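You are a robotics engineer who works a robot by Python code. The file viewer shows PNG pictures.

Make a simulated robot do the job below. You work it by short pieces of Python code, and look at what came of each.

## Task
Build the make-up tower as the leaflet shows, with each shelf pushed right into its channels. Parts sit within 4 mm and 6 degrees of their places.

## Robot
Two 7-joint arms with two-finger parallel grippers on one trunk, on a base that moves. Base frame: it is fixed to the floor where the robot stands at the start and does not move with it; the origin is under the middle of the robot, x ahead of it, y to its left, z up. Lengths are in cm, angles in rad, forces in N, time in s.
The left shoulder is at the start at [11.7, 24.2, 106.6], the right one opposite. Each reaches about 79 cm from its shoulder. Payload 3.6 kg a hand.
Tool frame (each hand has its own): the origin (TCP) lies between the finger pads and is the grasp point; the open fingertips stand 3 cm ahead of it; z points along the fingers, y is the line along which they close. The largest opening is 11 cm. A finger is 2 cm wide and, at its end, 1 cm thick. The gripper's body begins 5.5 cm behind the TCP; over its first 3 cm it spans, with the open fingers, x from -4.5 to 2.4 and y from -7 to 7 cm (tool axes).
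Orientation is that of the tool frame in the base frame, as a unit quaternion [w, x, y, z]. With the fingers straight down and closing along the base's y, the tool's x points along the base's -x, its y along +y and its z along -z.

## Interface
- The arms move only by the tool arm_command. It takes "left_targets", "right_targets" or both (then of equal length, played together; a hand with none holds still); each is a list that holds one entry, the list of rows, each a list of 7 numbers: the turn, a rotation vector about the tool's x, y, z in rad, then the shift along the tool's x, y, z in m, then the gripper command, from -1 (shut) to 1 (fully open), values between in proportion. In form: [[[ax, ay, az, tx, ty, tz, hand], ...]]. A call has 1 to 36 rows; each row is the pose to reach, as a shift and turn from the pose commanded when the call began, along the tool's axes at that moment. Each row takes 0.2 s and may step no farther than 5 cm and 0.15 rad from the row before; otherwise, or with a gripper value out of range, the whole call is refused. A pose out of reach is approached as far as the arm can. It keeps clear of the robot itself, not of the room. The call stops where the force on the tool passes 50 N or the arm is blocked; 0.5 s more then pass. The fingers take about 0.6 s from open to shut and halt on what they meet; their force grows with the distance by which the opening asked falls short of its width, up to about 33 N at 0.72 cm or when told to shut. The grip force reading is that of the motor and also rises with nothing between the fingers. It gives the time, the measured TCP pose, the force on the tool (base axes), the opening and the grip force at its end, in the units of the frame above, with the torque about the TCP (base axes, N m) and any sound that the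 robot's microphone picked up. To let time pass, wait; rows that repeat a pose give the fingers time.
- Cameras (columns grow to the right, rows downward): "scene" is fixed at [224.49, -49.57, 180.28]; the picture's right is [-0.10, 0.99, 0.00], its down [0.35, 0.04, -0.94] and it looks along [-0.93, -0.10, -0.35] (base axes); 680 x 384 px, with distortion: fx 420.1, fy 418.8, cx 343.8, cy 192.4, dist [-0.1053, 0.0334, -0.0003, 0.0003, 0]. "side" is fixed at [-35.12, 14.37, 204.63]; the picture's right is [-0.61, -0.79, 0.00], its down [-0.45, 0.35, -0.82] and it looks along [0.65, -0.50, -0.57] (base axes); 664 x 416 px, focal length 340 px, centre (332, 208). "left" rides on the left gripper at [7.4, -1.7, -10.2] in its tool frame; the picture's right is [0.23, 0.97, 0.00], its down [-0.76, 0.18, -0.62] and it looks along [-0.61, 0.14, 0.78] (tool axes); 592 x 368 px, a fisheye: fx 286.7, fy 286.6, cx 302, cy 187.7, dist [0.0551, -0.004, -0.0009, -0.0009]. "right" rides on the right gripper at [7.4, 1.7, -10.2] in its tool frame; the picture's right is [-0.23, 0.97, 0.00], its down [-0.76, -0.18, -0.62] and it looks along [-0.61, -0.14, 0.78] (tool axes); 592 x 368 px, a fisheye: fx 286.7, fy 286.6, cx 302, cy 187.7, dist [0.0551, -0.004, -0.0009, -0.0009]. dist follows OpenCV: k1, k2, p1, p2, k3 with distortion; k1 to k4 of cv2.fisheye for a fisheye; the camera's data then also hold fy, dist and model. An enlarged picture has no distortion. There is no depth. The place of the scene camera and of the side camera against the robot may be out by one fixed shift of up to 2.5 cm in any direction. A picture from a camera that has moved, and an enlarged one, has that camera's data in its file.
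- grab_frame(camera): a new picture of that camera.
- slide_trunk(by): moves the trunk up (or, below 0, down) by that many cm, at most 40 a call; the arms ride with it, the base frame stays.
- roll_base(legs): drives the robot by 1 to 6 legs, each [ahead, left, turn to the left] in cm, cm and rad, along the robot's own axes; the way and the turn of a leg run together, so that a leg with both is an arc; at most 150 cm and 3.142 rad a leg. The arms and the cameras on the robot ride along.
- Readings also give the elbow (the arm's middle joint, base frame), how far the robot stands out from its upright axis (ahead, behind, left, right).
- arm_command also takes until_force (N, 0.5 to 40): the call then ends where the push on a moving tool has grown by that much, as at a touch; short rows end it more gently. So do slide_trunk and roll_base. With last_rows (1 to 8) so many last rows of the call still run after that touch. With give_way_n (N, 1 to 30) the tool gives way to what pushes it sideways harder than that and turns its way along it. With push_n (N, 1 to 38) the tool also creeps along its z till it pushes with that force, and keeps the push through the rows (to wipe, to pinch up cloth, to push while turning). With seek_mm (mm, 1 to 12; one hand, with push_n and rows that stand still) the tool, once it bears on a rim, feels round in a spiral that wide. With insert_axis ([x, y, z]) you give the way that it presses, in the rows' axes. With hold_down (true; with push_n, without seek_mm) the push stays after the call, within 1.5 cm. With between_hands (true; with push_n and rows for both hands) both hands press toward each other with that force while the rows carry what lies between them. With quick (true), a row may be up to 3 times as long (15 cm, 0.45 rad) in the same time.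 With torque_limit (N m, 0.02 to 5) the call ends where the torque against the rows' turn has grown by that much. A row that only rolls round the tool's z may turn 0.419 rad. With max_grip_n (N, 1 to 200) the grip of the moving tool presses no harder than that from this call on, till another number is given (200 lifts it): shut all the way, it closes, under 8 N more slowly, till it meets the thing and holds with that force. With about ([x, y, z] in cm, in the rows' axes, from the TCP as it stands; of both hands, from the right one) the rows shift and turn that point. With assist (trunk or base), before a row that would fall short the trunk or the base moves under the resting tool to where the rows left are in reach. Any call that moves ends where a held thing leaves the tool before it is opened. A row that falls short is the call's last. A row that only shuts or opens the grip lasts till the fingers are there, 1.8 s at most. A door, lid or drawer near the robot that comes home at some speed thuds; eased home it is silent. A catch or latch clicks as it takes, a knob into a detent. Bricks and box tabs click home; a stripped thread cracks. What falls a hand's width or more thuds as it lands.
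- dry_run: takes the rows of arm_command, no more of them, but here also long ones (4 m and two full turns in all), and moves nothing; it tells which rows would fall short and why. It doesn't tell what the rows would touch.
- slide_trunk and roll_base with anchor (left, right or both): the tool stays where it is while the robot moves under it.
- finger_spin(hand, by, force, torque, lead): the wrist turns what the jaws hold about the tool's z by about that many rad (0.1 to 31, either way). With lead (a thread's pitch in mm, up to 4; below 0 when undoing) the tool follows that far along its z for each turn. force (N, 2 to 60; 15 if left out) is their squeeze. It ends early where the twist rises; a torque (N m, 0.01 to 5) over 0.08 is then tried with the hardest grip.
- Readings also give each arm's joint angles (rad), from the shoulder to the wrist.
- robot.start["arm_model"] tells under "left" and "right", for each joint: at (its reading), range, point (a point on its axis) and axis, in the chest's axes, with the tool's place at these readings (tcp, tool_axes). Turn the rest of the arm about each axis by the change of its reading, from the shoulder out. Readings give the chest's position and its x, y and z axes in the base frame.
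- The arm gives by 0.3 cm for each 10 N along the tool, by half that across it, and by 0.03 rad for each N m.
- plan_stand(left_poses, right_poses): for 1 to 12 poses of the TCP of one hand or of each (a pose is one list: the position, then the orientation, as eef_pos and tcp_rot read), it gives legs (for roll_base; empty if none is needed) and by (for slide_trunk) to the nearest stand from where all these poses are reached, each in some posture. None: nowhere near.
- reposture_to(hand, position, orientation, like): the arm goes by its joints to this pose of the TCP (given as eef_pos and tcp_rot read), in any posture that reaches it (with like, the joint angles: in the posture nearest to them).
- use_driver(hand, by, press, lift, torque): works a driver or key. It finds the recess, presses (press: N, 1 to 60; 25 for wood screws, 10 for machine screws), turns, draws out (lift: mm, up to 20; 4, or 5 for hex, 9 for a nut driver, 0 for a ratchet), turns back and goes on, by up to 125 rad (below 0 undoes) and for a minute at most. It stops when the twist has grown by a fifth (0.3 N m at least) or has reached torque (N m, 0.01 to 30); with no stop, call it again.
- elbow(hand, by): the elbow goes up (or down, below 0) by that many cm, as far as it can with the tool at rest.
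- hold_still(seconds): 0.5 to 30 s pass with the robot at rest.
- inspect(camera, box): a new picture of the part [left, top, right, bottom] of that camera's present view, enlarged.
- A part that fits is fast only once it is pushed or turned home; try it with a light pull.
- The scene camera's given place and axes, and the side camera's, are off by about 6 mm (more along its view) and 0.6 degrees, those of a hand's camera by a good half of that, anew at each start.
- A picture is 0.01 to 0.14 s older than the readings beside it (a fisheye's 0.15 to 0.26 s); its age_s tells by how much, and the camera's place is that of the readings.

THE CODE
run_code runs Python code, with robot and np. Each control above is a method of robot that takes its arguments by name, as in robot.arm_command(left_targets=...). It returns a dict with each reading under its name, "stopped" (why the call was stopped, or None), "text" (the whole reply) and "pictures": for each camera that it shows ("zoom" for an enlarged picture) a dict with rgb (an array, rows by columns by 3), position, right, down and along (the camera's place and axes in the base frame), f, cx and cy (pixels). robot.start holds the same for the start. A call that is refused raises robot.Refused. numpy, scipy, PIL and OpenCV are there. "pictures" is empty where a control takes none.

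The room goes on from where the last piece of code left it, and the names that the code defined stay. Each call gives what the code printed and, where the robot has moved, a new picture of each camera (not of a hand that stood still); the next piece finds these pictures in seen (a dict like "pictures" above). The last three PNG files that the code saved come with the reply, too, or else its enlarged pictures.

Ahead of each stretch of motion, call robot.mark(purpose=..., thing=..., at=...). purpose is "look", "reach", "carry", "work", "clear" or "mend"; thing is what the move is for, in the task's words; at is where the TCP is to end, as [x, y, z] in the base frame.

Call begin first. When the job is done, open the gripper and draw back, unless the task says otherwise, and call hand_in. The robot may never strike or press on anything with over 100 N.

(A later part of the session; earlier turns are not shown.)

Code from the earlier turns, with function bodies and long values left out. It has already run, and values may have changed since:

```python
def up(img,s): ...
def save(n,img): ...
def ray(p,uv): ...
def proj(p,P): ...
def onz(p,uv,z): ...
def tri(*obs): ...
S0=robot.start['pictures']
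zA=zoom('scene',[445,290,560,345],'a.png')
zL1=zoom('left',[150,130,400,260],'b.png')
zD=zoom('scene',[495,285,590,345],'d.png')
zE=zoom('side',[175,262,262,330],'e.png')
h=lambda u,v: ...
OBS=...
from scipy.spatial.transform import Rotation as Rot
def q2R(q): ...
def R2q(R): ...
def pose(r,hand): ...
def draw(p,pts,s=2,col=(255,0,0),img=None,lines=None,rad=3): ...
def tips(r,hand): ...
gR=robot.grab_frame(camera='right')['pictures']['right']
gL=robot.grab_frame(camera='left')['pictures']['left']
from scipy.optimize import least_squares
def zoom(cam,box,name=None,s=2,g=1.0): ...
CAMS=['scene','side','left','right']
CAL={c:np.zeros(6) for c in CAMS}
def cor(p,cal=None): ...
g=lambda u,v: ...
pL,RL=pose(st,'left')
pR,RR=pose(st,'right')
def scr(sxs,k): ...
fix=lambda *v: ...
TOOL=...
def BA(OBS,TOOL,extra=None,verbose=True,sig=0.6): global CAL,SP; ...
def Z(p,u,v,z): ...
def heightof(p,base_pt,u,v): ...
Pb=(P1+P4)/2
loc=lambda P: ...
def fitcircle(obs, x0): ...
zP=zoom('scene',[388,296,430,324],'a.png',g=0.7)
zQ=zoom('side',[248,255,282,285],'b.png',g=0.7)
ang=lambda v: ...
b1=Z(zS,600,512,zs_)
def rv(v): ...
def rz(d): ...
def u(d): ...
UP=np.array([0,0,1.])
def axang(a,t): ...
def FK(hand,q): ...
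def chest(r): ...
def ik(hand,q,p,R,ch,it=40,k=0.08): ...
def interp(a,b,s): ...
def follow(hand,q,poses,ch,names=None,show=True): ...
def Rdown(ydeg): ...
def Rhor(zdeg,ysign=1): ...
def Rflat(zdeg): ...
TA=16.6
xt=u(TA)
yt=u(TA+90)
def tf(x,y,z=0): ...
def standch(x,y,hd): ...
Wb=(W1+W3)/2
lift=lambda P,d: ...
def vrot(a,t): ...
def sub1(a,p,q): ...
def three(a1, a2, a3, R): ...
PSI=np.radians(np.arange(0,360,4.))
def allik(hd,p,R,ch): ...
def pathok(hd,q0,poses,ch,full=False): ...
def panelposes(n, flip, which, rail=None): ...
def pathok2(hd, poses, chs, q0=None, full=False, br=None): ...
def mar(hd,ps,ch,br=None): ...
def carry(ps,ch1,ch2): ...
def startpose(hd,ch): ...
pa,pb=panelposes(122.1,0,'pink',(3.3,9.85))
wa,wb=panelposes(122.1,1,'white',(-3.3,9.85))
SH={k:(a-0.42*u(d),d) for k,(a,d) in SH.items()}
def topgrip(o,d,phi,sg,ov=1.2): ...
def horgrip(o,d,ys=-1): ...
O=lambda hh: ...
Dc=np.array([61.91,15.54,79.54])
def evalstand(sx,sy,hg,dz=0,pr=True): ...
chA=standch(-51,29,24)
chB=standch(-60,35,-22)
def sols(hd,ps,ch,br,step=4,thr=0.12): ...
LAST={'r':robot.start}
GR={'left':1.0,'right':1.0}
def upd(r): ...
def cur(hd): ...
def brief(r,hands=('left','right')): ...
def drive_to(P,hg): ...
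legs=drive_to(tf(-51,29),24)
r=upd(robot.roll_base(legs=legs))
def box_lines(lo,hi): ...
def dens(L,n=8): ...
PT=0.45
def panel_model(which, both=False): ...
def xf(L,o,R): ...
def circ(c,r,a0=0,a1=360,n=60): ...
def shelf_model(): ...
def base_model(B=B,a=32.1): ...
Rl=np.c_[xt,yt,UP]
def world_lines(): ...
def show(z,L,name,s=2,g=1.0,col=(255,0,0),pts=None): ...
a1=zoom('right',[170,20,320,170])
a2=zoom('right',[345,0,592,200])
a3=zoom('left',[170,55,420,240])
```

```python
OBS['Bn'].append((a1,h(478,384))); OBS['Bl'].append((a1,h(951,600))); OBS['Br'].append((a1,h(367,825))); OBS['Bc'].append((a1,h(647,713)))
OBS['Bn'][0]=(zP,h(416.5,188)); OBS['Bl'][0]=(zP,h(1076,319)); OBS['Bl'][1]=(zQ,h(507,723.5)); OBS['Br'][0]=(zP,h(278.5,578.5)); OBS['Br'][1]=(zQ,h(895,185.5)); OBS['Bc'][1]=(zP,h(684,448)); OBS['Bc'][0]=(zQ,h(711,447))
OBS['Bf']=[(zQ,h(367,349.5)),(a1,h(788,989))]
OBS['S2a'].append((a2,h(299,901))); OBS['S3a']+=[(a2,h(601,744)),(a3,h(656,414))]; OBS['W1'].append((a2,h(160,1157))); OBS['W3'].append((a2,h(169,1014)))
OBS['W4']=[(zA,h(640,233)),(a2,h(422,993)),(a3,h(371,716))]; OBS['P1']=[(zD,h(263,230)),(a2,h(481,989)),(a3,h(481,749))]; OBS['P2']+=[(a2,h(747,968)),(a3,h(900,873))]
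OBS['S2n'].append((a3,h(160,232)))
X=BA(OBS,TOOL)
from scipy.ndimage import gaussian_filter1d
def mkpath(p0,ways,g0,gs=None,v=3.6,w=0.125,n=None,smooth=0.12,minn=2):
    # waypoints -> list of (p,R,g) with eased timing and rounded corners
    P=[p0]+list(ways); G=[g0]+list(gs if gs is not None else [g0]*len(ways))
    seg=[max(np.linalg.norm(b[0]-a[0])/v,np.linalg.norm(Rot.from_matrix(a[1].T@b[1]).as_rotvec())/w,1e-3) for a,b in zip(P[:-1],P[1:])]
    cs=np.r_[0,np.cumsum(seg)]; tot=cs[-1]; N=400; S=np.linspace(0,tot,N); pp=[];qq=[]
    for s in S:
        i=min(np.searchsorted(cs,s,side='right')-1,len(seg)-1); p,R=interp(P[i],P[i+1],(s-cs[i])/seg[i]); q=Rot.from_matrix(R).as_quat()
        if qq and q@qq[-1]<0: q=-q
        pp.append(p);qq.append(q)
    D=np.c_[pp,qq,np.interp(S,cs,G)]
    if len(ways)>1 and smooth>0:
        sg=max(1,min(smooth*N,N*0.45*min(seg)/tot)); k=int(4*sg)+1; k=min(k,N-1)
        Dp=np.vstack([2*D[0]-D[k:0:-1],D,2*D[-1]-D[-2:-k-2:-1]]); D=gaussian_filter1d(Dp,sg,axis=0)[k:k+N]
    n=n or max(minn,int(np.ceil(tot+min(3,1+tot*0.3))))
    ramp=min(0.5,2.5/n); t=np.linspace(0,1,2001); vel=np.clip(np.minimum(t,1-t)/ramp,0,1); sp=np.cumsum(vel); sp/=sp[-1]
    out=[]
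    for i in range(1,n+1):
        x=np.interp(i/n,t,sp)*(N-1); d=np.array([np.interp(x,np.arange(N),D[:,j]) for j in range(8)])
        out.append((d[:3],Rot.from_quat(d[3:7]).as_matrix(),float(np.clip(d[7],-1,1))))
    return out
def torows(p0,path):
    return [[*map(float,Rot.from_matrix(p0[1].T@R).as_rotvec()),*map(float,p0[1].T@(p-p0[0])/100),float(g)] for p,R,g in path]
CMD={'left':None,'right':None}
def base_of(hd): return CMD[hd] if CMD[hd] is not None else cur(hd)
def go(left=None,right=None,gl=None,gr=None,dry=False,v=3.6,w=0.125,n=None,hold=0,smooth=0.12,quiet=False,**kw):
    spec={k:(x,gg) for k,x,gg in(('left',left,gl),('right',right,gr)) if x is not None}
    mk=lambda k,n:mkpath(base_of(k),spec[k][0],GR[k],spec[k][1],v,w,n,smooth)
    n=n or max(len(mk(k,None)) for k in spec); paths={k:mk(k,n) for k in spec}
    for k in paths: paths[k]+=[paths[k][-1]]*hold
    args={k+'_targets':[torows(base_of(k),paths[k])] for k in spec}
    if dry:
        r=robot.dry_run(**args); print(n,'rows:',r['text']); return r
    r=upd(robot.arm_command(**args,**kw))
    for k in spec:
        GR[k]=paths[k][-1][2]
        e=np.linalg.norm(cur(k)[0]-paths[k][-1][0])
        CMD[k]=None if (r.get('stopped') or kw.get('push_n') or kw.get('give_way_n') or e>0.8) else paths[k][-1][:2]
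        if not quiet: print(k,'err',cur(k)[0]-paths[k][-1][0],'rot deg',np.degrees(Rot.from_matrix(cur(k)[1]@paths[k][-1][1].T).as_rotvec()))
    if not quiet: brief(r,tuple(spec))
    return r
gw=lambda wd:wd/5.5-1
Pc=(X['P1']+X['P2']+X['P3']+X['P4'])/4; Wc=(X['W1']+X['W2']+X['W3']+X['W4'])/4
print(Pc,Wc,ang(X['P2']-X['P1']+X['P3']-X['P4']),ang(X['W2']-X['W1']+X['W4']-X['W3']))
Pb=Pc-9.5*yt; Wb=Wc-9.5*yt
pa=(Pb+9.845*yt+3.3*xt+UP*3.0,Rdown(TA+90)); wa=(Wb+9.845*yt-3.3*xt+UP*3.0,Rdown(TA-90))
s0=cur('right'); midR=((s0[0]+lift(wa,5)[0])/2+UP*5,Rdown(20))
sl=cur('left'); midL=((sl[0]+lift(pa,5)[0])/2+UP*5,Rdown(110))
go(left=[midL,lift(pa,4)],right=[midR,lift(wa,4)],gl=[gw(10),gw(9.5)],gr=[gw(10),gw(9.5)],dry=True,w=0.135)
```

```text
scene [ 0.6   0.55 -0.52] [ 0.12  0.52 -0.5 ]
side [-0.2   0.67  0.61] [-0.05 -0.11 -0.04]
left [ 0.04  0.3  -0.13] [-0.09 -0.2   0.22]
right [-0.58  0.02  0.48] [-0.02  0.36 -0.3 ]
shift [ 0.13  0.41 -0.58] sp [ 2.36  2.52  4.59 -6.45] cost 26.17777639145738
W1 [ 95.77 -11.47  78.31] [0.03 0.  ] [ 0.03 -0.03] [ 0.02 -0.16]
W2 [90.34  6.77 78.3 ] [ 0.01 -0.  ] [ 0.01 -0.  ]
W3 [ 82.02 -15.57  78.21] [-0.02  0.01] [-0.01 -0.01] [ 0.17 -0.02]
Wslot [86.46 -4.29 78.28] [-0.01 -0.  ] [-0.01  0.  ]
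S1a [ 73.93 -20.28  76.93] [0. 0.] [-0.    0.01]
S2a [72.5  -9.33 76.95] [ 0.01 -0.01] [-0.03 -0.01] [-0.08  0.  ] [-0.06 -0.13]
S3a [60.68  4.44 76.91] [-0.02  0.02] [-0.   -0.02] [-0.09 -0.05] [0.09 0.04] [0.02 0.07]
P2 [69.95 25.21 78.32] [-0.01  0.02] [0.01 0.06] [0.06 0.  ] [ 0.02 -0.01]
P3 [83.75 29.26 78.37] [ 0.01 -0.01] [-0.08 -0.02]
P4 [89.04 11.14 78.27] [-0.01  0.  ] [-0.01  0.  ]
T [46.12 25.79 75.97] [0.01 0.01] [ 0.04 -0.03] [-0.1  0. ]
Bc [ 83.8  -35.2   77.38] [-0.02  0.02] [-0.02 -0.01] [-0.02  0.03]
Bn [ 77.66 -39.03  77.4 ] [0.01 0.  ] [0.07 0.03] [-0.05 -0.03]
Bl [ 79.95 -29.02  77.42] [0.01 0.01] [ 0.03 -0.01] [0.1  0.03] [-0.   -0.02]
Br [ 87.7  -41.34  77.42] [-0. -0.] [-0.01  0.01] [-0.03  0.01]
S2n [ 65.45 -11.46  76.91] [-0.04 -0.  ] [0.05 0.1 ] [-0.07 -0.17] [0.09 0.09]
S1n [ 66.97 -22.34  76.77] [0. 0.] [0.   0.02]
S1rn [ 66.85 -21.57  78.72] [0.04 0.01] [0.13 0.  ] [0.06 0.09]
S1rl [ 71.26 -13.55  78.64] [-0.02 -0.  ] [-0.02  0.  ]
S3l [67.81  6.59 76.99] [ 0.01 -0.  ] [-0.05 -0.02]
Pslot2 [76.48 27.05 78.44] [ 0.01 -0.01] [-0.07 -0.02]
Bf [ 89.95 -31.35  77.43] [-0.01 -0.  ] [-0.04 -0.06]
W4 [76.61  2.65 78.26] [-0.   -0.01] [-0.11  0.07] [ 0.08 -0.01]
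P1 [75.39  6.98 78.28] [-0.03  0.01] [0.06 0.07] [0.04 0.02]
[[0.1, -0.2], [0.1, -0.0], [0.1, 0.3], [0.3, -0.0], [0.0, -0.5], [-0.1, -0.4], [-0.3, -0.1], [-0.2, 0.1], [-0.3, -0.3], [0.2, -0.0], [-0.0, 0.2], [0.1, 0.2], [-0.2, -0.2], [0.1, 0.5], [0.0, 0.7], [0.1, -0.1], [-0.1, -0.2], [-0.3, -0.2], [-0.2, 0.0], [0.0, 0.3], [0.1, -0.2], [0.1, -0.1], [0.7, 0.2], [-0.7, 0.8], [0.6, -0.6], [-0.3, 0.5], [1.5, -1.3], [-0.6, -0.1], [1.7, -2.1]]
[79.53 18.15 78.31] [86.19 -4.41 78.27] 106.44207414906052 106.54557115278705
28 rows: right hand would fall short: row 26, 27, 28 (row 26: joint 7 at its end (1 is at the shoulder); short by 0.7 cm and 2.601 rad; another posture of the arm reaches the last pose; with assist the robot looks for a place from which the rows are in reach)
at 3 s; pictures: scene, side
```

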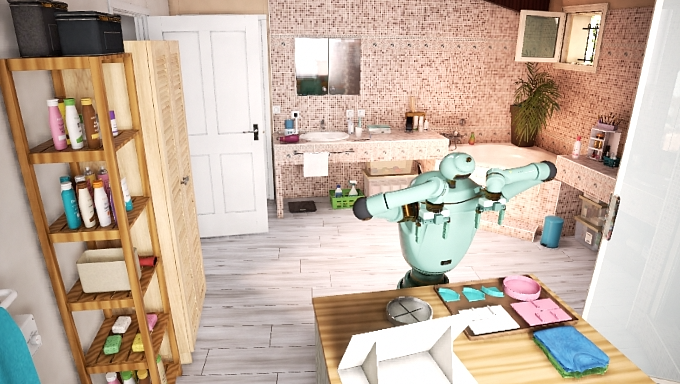

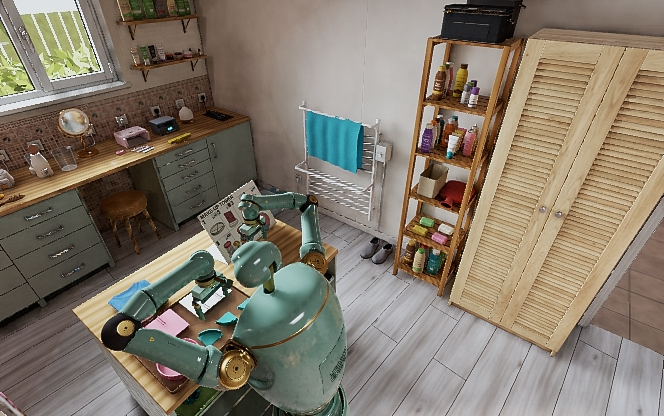

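```python
def torows(p0,path):
    out=[];prev=np.zeros(3)
    for p,R,g_ in path:
        v=Rot.from_matrix(p0[1].T@R).as_rotvec(); a=np.linalg.norm(v)
        if a>1e-6:
            alt=v*(1-2*np.pi/a)
            if np.linalg.norm(alt-prev)<np.linalg.norm(v-prev): v=alt
        prev=v; out.append([*map(float,v),*map(float,p0[1].T@(p-p0[0])/100),float(g_)])
    return out
B=np.array([83.8,-35.2,77.41]); TA=16.5; xt=u(TA); yt=u(TA+90); Rl=np.c_[xt,yt,UP]
Pb=Pc-9.5*yt; Wb=Wc-9.5*yt
pa=(Pb+9.845*yt+3.3*xt+UP*3.0,Rdown(TA+90)); wa=(Wb+9.845*yt-3.3*xt+UP*3.0,Rdown(TA-90))
_=go(left=[midL,lift(pa,4)],right=[midR,lift(wa,4)],gl=[gw(10),gw(9.5)],gr=[gw(10),gw(9.5)],dry=True,w=0.135)
```

```text
28 rows: every row is in reach
at 3 s; pictures: scene, side
```

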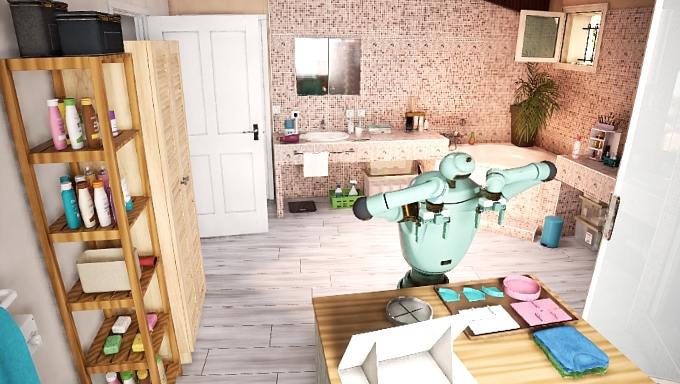

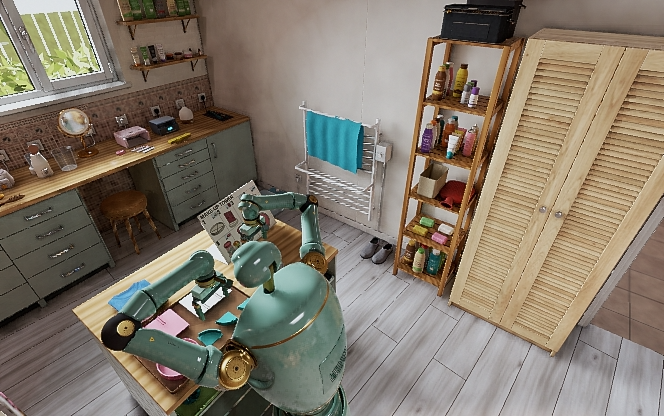

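```python
def mark(purpose,thing,at): robot.mark(purpose=purpose,thing=thing,at=[float(v) for v in at])
mark('reach','pink panel and white panel',pa[0])
r=go(left=[midL,lift(pa,2.2)],right=[midR,lift(wa,2.2)],gl=[gw(10),gw(9.5)],gr=[gw(10),gw(9.5)],w=0.135)
def tiplines(hd):
    p,R=cur(hd); w=LAST['r'][hd+'_gripper_width']/2
    return [dens([p+R@np.array([x,sy*(w+t),3]) for x,t in((-1,0),(1,0),(1,1),(-1,1),(-1,0))],2) for sy in(-1,1)]
def world_lines():
    L=base_model(B)+xf(panel_model('pink'),Pb,Rl)+xf(panel_model('white'),Wb,Rl)+[circ(Dc,7.92)]
    for k,(o,d) in SH.items(): L+=xf(shelf_model(),o,rz(d))
    return L
def zoomat(cam,P,half,asp=1.0):
    p=dict(LASTPIC[cam]); p['cam']=cam; c=proj(cor(p),P)[0]; d=np.linalg.norm(P-p['position']); hh=half*p['f']/d
    H_,W_=p['rgb'].shape[:2]
    return zoom(cam,[max(0,c[0]-hh*asp),max(0,c[1]-hh),min(W_,c[0]+hh*asp),min(H_,c[1]+hh)])
LASTPIC=dict(r['pictures'])
L=world_lines()+tiplines('left')+tiplines('right')
b1=zoomat('scene',(pa[0]+wa[0])/2,11,1.75); show(b1,L,'a.png')
b2=zoom('left',[120,60,480,300]); show(b2,L,'b.png')
b3=zoom('right',[120,60,480,300]); show(b3,L,'c.png')
```

```text
left err [-0.09 -0.04 -0.12] rot deg [-0.15  0.21  0.05]
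right err [ 0.08 -0.03 -0.02] rot deg [ 0.03 -0.23  0.3 ]
t 9.9 stopped: None
left [82.51, 19.38, 83.39] F [-0.5, -0.4, -0.4] T [0.03, 0.02, 0.02] w 9.5 g 0.1 q [1.792, 0.223, -1.62, 0.82, 2.142, -1.803, 1.026] el [53.73, 21.38, 104.9]
right [83.0, -5.04, 83.45] F [-0.2, 0.6, 0.2] T [0.02, -0.02, 0.01] w 9.55 g 0.1 q [1.613, 0.321, -1.349, 1.412, -2.513, 2.063, 0.49] el [77.24, -33.44, 100.11]
  > left joints allow a turn about the tool's z of: [4.014, -2.094]
  > right joints allow a turn about the tool's z of: [2.618, -3.665]
Traceback (most recent call last):
  File "code27", line 17, in <module>
    b1=zoomat('scene',(pa[0]+wa[0])/2,11,1.75); show(b1,L,'a.png')
  File "code27", line 12, in zoomat
    p=dict(LASTPIC[cam]); p['cam']=cam; c=proj(cor(p),P)[0]; d=np.linalg.norm(P-p['position']); hh=half*p['f']/d
           ~~~~~~~^^^^^
KeyError: 'scene'
at 10 s; pictures: scene, right, left, side
```

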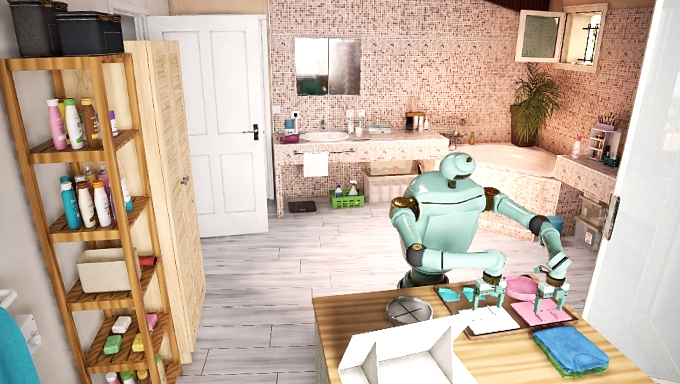

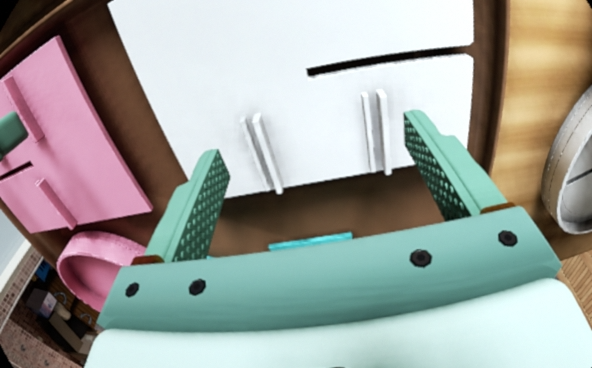

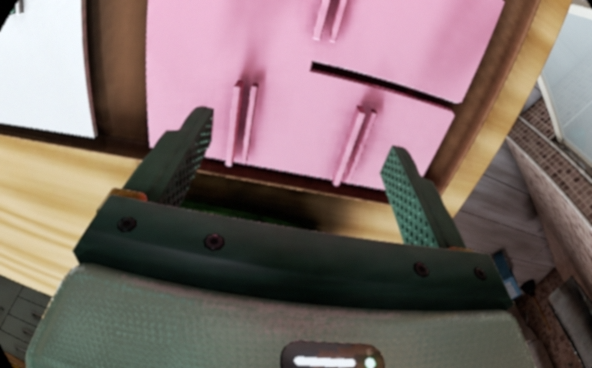

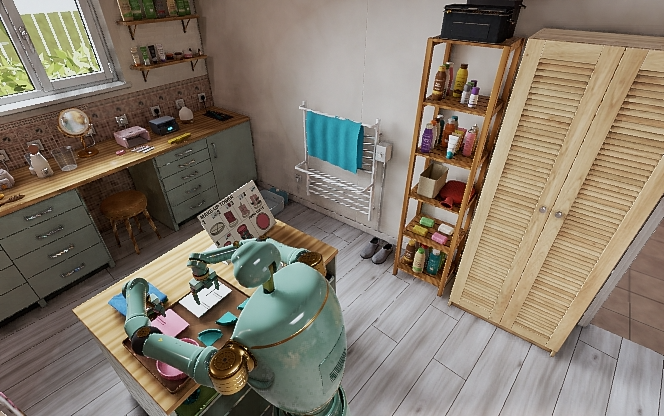

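```python
def grab(cam):
    p=robot.grab_frame(camera=cam)['pictures'][cam]; p['cam']=cam; return p
def zoomat(cam,P,half,asp=1.0):
    p=S0[cam] if cam in('scene','side') else grab(cam); p['cam']=cam
    c=proj(cor(p),P)[0]; d=np.linalg.norm(P-p['position']); hh=half*p['f']/d
    H_,W_=p['rgb'].shape[:2]
    return zoom(cam,[max(0,c[0]-hh*asp),max(0,c[1]-hh),min(W_,c[0]+hh*asp),min(H_,c[1]+hh)])
L=world_lines()+tiplines('left')+tiplines('right')
b1=zoomat('scene',(pa[0]+wa[0])/2,11,1.75); show(b1,L,'a.png')
b2=zoom('left',[140,20,480,230]); show(b2,L,'b.png')
b3=zoom('right',[160,20,490,230]); show(b3,L,'c.png')
```

```text
at 10 s; pictures: a.png, b.png, c.png
```

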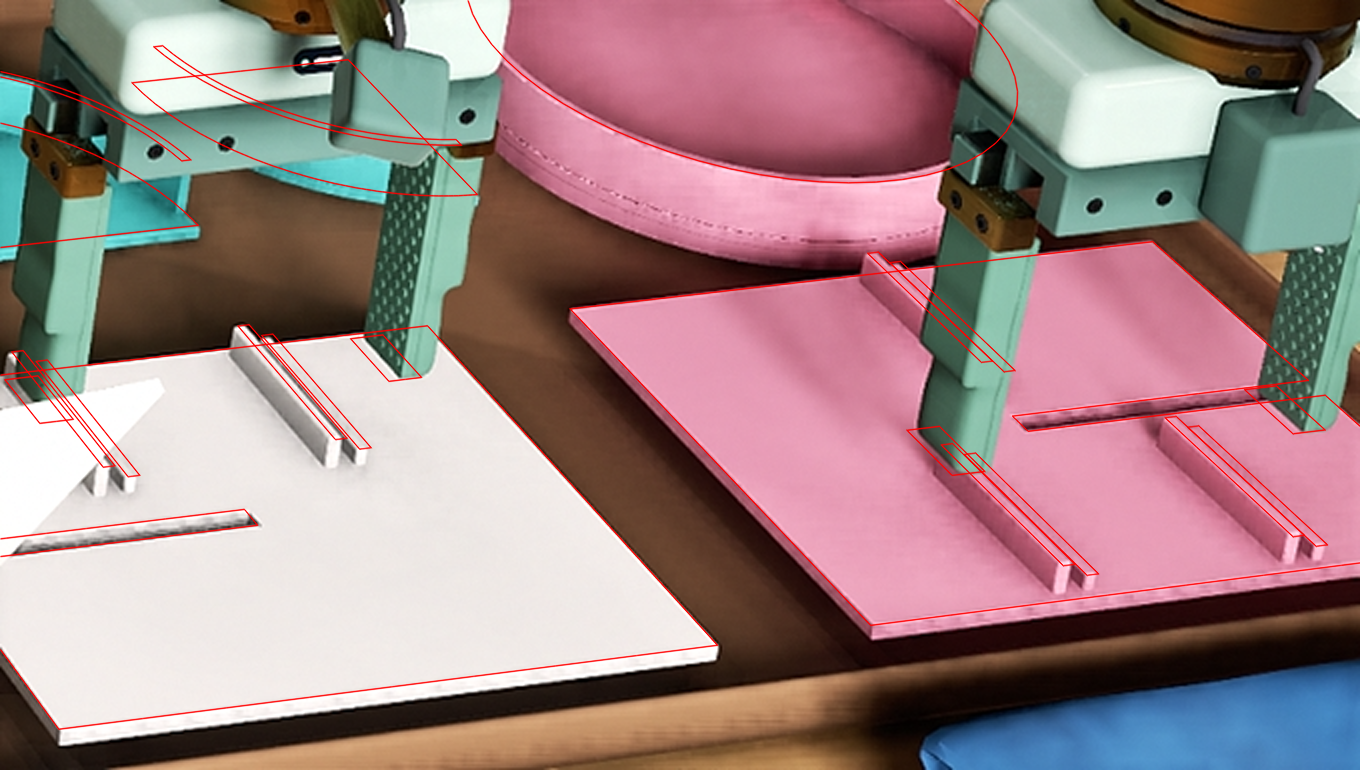

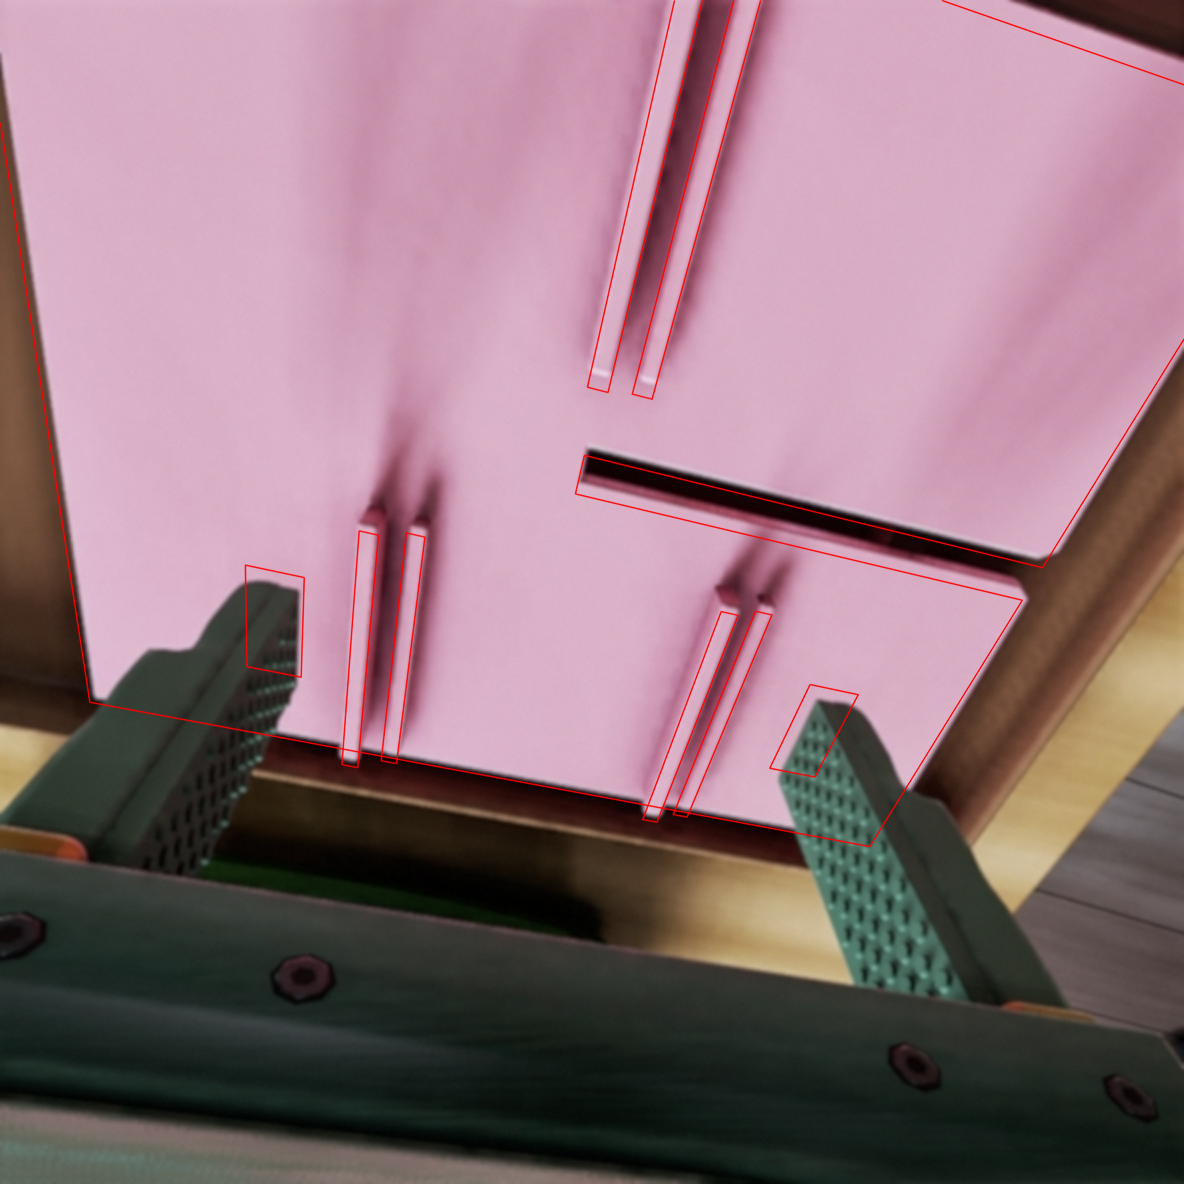

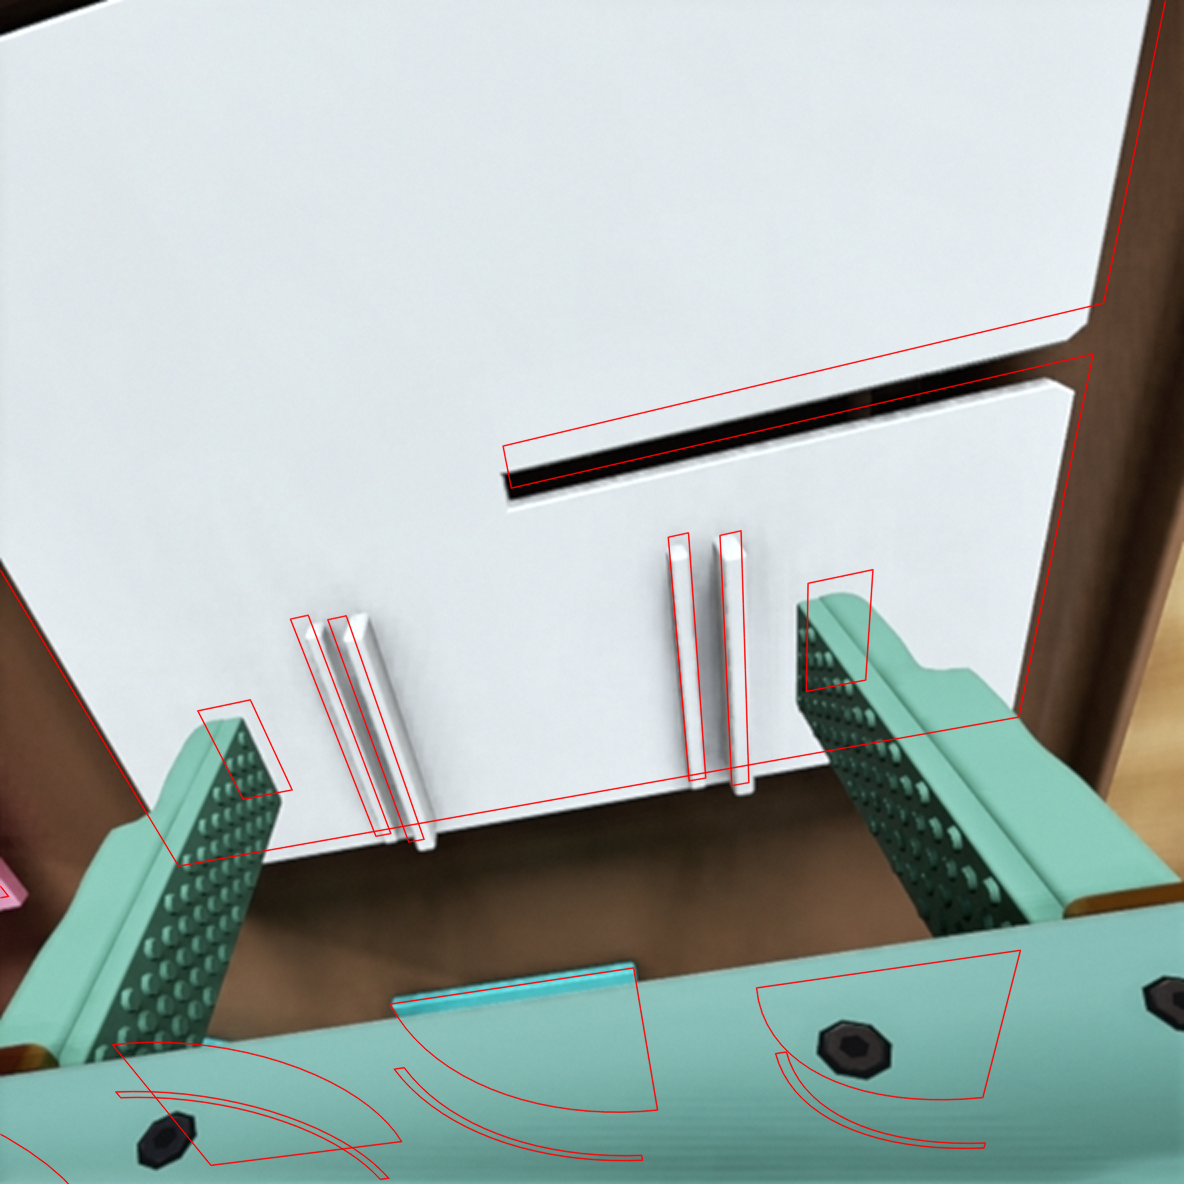

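```python
STAND={0:np.zeros(3),1:np.zeros(3)}; STC={0:np.zeros(3),1:np.array([60.,-10,0])}; CURST=[1]
for z in(a1,a2,a3,b2,b3): z['st']=1
def stT(k,S=None):
    s=(S or STAND)[k]; R=axang(UP,s[2]); return R,STC[k]-R@STC[k]+np.r_[s[:2],0]
def cor(p,cal=None,S=None):
    cal=cal or CAL; x=cal[p['cam']]
    if '_A' not in p:
        A=np.array([p['right'],p['down'],p['along']],float).T; U,_,Vt=np.linalg.svd(A); p['_A']=U@Vt
    A=p['_A']; q=dict(p); pos=np.array(p['position'],float)+A@x[:3]; A=A@rv(x[3:])
    if p['cam'] in('left','right'):
        R,t=stT(p.get('st',0),S); pos=R@pos+t; A=R@A
    q['position']=pos; q['right'],q['down'],q['along']=A.T
    return q
_zoom0=zoom
def zoom(cam,box,name=None,s=2,g=1.0):
    z=_zoom0(cam,box,name,s,g); z['st']=CURST[0]; return z
def grab(cam):
    p=robot.grab_frame(camera=cam)['pictures'][cam]; p['cam']=cam; p['st']=CURST[0]; return p
def raw(hd): return pose(LAST['r'],hd)
def cur(hd):
    p,R=raw(hd); Rs,t=stT(CURST[0]); return Rs@p+t,Rs@R
TOOL=[(p,uv,(t,R,0),fn,s) for p,uv,(t,R),fn,s in TOOL]
l1=(*raw('left'),1); r1=(*raw('right'),1)
tipf=lambda sx,y:(lambda sp:np.array([sx*sp[4],y,sp[5]]))
TOOL+=[(b1,h(155,152),r1,scr(1,3),1.3),(b1,h(227,143),r1,scr(1,2),1.3),(b1,h(467,116),r1,scr(1,0),1.3),(b1,h(1095,205),l1,scr(-1,0),1.3),(b1,h(1164,198),l1,scr(-1,1),1.3),
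 (b2,h(303,977),l1,scr(1,1),1.5),(b2,h(915,1066),l1,scr(1,2),1.5),(b2,h(1130,1097),l1,scr(1,3),1.5),(b3,h(166,1140),r1,scr(1,1),1.5),(b3,h(854,1049),r1,scr(1,2),1.5),
 (b2,h(299,591),l1,tipf(1,-4.76),2),(b2,h(297,682),l1,tipf(-1,-4.76),2),(b2,h(817,701),l1,tipf(1,4.76),2),(b2,h(779,778),l1,tipf(-1,4.76),2),
 (b3,h(243,718),r1,tipf(1,-4.76),2),(b3,h(281,799),r1,tipf(-1,-4.76),2),(b3,h(798,603),r1,tipf(1,4.76),2),(b3,h(798,702),r1,tipf(-1,4.76),2),
 (b1,h(398,377),r1,tipf(1,-4.76),2),(b1,h(1299,430),l1,tipf(-1,4.76),2)]
OBS['P4']+=[(b2,h(90,703)),(b1,h(873,626))]
OBS['Psn']=[(b2,h(587,447)),(b1,h(1014,418))]; OBS['Psf']=[(b2,h(577,484)),(b1,h(1029,432))]
OBS['Wslot']+=[(b3,h(502,473)),(b1,h(260,526))]; OBS['Wsn']=[(b3,h(508,511)),(b1,h(246,510)),(zE,h(515,420))]
OBS['Pr2']=[(b2,h(347,762)),(b1,h(1064,568))]; OBS['Pr3']=[(b2,h(649,816)),(b1,h(1291,538))]; OBS['Wr3']=[(b3,h(427,849)),(b1,h(241,326))]
SP=np.r_[SP,0.95,2.9]
def BA(OBS,TOOL,verbose=True,sig=0.6,show_pts=None):
    global CAL,SP,STAND
    from scipy.sparse import lil_matrix
    names=list(OBS); ks=[k for k in STAND if k]
    X0=[tri(*[(cor(p),uv) for p,uv in OBS[n]])[0] for n in names]
    x0=np.r_[np.concatenate([CAL[c] for c in CAMS]),np.zeros(3),SP,np.concatenate([STAND[k] for k in ks]),np.ravel(X0)]; o=33+3*len(ks)
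    Aw={c:np.array([S0[c]['right'],S0[c]['down'],S0[c]['along']]).T for c in('scene','side')}
    def un(x): return {c:x[6*i:6*i+6] for i,c in enumerate(CAMS)},x[24:27],x[27:33],{0:np.zeros(3),**{k:x[33+3*i:36+3*i] for i,k in enumerate(ks)}},x[o:].reshape(-1,3)
    def f(x,det=False):
        cal,sh,sp,S,X=un(x); r=[];D={};cache={}
        def C(p):
            if id(p) not in cache: cache[id(p)]=cor(p,cal,S)
            return cache[id(p)]
        for n,P in zip(names,X):
            D[n]=[]
            for p,uv in OBS[n]:
                e=proj(C(p),P)[0]-uv; dist=np.linalg.norm(P-p['position'])
                s=np.hypot(sig,p['f']*(0.03/dist+(0.001 if p['cam'] in('left','right') else 0)))
                r+=list(e/s); D[n].append(np.round(e*dist/p['f'],2))
        for i,(p,uv,(t,R,k),fn,s) in enumerate(TOOL):
            Rs,ts=stT(k,S); P=Rs@(t+R@fn(sp))+ts; e=proj(C(p),P)[0]-uv; r+=list(e/(s*0.7)); D['tool%d'%i]=[np.round(e,1)]
        for c in('scene','side'): r+=list((cal[c][:3]-Aw[c].T@sh)/np.array([.4,.4,.7]))+list(cal[c][3:]/0.007)
        for c in('left','right'): r+=list(cal[c][:3]/np.array([.25,.25,.4]))+list(cal[c][3:]/0.005)
        r+=list(sh/1.3)+[(sp[5]-2.95)/0.08]
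        for k in ks: r+=list(S[k]/np.array([.6,.6,.008]))
        return (np.array(r),D) if det else np.array(r)
    nr=len(f(x0)); Sp=lil_matrix((nr,len(x0)),dtype=int); Sp[:,:o]=1; i=0
    for j,n in enumerate(names): m=2*len(OBS[n]); Sp[i:i+m,o+3*j:o+3*j+3]=1; i+=m
    from scipy.optimize._numdiff import approx_derivative,group_columns
    grp=group_columns(Sp)
    s=least_squares(f,x0,jac=lambda x:approx_derivative(f,x,method='2-point',abs_step=1e-6,sparsity=(Sp,grp)).toarray(),loss='soft_l1',x_scale='jac',max_nfev=40)
    cal,sh,SP,S,X=un(s.x.copy()); CAL=cal; STAND=S; X=dict(zip(names,X)); r,D=f(s.x,True)
    if verbose:
        for c in CAMS: print(c,CAL[c][:3],np.degrees(CAL[c][3:]))
        print('shift',sh,'sp',SP,'cost',s.cost,'stands',{k:(v[:2],np.degrees(v[2]).round(2)) for k,v in STAND.items()})
        for n in (show_pts or names): print(n,X[n],*D[n])
        print([D[k][0].tolist() for k in D if k.startswith('tool')])
    return X
X=BA(OBS,TOOL)
```

```text
scene [ 0.38  0.93 -0.32] [ 0.23  0.6  -0.51]
side [-0.38  0.31  0.62] [-0.22 -0.03 -0.16]
left [ 0.02  0.24 -0.12] [ 0.16 -0.1   0.25]
right [-0.51 -0.06  0.34] [ 0.16  0.23 -0.35]
shift [ 0.48  0.27 -0.65] sp [ 2.41  2.52  4.6  -6.44  0.93  2.84] cost 119.02755908869447 stands {0: (array([0., 0.]), np.float64(0.0)), 1: (array([-0.03,  0.14]), np.float64(-0.05))}
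W1 [ 95.53 -11.46  78.11] [0.04 0.  ] [ 0.04 -0.03] [-0.02 -0.21]
W2 [90.12  6.78 78.11] [ 0.01 -0.  ] [ 0.01 -0.  ]
W3 [ 81.8  -15.56  78.04] [-0.02  0.01] [-0.01 -0.01] [ 0.09 -0.03]
Wslot [86.24 -4.28 78.08] [-0.01  0.02] [-0.01  0.02] [-0.01 -0.03] [-0.02 -0.05]
S1a [ 73.69 -20.26  76.82] [0.   0.01] [-0.    0.01]
S2a [72.28 -9.31 76.82] [ 0.   -0.02] [-0.05  0.01] [-0.09  0.02] [-0.18 -0.1 ]
S3a [60.43  4.5  76.79] [-0.01 -0.01] [ 0.02 -0.05] [-0.06 -0.02] [-0.05  0.03] [0.05 0.05]
P2 [69.73 25.26 78.17] [-0.01  0.01] [0.05 0.06] [-0.02 -0.03] [0.03 0.  ]
P3 [83.53 29.3  78.17] [ 0. -0.] [-0.02 -0.01]
P4 [88.92 11.13 78.14] [-0.01  0.01] [-0.04 -0.14] [ 0.03 -0.12] [-0. -0.]
T [45.89 25.87 75.86] [-0.    0.01] [ 0.02 -0.04] [-0.04  0.03]
Bc [ 83.57 -35.2   77.21] [-0.01  0.02] [-0.01 -0.01] [-0.02  0.04]
Bn [ 77.41 -39.02  77.23] [ 0. -0.] [ 0.07 -0.02] [-0.04 -0.  ]
Bl [ 79.72 -29.01  77.26] [0.02 0.  ] [ 0.03 -0.  ] [0.1  0.02] [-0.04  0.  ]
Br [ 87.47 -41.34  77.25] [ 0. -0.] [0. 0.] [0.01 0.01]
S2n [ 65.22 -11.43  76.77] [-0.03  0.  ] [0.05 0.08] [-0.09 -0.12] [0.09 0.07]
S1n [ 66.71 -22.33  76.7 ] [0.   0.01] [0.   0.03]
S1rn [ 66.66 -21.55  78.6 ] [0.04 0.01] [0.11 0.01] [0.06 0.11]
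S1rl [ 71.06 -13.54  78.51] [-0.03 -0.  ] [-0.02  0.01]
S3l [67.54  6.64 76.82] [ 0.01 -0.  ] [-0.03 -0.01]
Pslot2 [76.27 27.09 78.26] [ 0.01 -0.01] [-0.03 -0.01]
Bf [ 89.74 -31.34  77.22] [-0.01 -0.  ] [-0.05 -0.07]
W4 [76.38  2.69 78.1 ] [ 0.   -0.02] [-0.21  0.05] [ 0.07 -0.01]
P1 [75.15  7.03 78.12] [-0.01  0.  ] [-0.02  0.03] [0.05 0.02]
Psn [78.97 18.17 78.08] [0.01 0.01] [-0.01  0.  ]
Psf [79.62 18.35 78.1 ] [0.02 0.02] [-0.02  0.  ]
Wsn [85.62 -4.47 78.09] [ 0.03 -0.04] [ 0.03 -0.03] [0.03 0.04]
Pr2 [87.04 16.61 79.04] [-0.06 -0.06] [ 0.05 -0.  ]
Pr3 [84.99 23.28 79.04] [-0.11 -0.1 ] [ 0.06 -0.02]
Wr3 [78.48 -3.17 79.12] [-0.03 -0.03] [-0.02 -0.02]
[[-0.1, -0.2], [0.0, 0.0], [0.1, 0.3], [0.4, -0.0], [-0.0, -0.3], [-0.0, -0.2], [-0.2, 0.1], [-0.0, 0.3], [-0.2, -0.4], [0.1, -0.1], [-0.1, 0.1], [-0.1, 0.2], [-0.2, -0.1], [0.3, 0.5], [-0.1, 0.9], [-1.1, 0.3], [-5.3, 1.4], [-5.4, 1.7], [-0.6, 1.9], [0.5, 2.4], [1.3, 1.5], [1.3, 1.4], [0.5, 0.1], [-0.8, 0.6], [0.5, -0.6], [-0.4, 0.5], [0.4, -2.8], [-1.7, -1.5], [1.1, -3.9], [-0.3, 0.5], [-0.7, 1.1], [-0.3, 1.2], [0.1, 0.7], [0.6, 0.3], [-0.2, -8.8], [-1.1, -8.7], [-0.3, -8.3], [0.6, -5.1], [11.8, -6.9], [1.0, 0.5], [0.6, 1.2], [-3.3, -1.2], [-3.1, -1.0], [4.0, -0.9], [4.3, -0.2], [3.1, -0.4], [2.5, -0.4], [-1.9, -1.3], [0.5, -1.5]]
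at 10 s; pictures: none, as the robot has not moved
```

```python
def mount(p,t,R):
    A=np.array([p['right'],p['down'],p['along']],float).T
    return R.T@(p['position']-t), (R.T@A)
np.set_printoptions(precision=4)
for nm,p,(t,R) in [('S0L',S0['left'],(pL,RL)),('gL',gL,(pL,RL)),('zL1',zL1,(pL,RL)),('b2',b2,l1[:2]),('S0R',S0['right'],(pR,RR)),('gR',gR,(pR,RR)),('b3',b3,r1[:2])]:
    m,A=mount(p,t,R); print(nm,m,A.T.ravel())
r2=robot.grab_frame(camera='left'); print(r2.keys()); print(r2['pictures']['left']['position'],b2['position'])
r3=robot.dry_run(left_targets=[[[0,0,0,0,0,0,GR['left']]]]); print(r3.keys())
print(LAST['r']['left_tcp_rot'],LAST['r']['left_eef_pos'],LAST['r']['robot x, y, heading'])
np.set_printoptions(precision=2)
```

```text
S0L [  7.4664  -1.7849 -10.11  ] [ 0.2302  0.9731 -0.0015 -0.7612  0.179  -0.6232 -0.6062  0.1446  0.782 ]
gL [  7.4664  -1.7849 -10.11  ] [ 0.2302  0.9731 -0.0015 -0.7612  0.179  -0.6232 -0.6062  0.1446  0.782 ]
zL1 [  7.4664  -1.7849 -10.11  ] [ 0.2302  0.9731 -0.0015 -0.7612  0.179  -0.6232 -0.6062  0.1446  0.782 ]
b2 [  7.3819  -1.7143 -10.2564] [ 0.2267  0.974  -0.0001 -0.7615  0.1772 -0.6235 -0.6072  0.1414  0.7818]
S0R [  7.56   1.76 -10.25] [-0.2286  0.9735 -0.0009 -0.7618 -0.1794 -0.6225 -0.6061 -0.1416  0.7827]
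gR [  7.56   1.76 -10.25] [-0.2286  0.9735 -0.0009 -0.7618 -0.1794 -0.6225 -0.6061 -0.1416  0.7827]
b3 [  7.2816   1.5544 -10.1304] [-0.2292  0.9734  0.0011 -0.761  -0.1786 -0.6236 -0.6068 -0.1438  0.7816]
dict_keys(['stopped', 'text', 'taken', 'pictures'])
[75.96 15.66 93.68] [75.96 15.66 93.68]
dict_keys(['stopped', 'text', 'every row is in reach', 'pictures'])
[-0.002, -0.144, 0.99, -0.001] [82.51, 19.38, 83.39] [25.91, -22.1, 0.426]
at 10 s; pictures: scene, side
```

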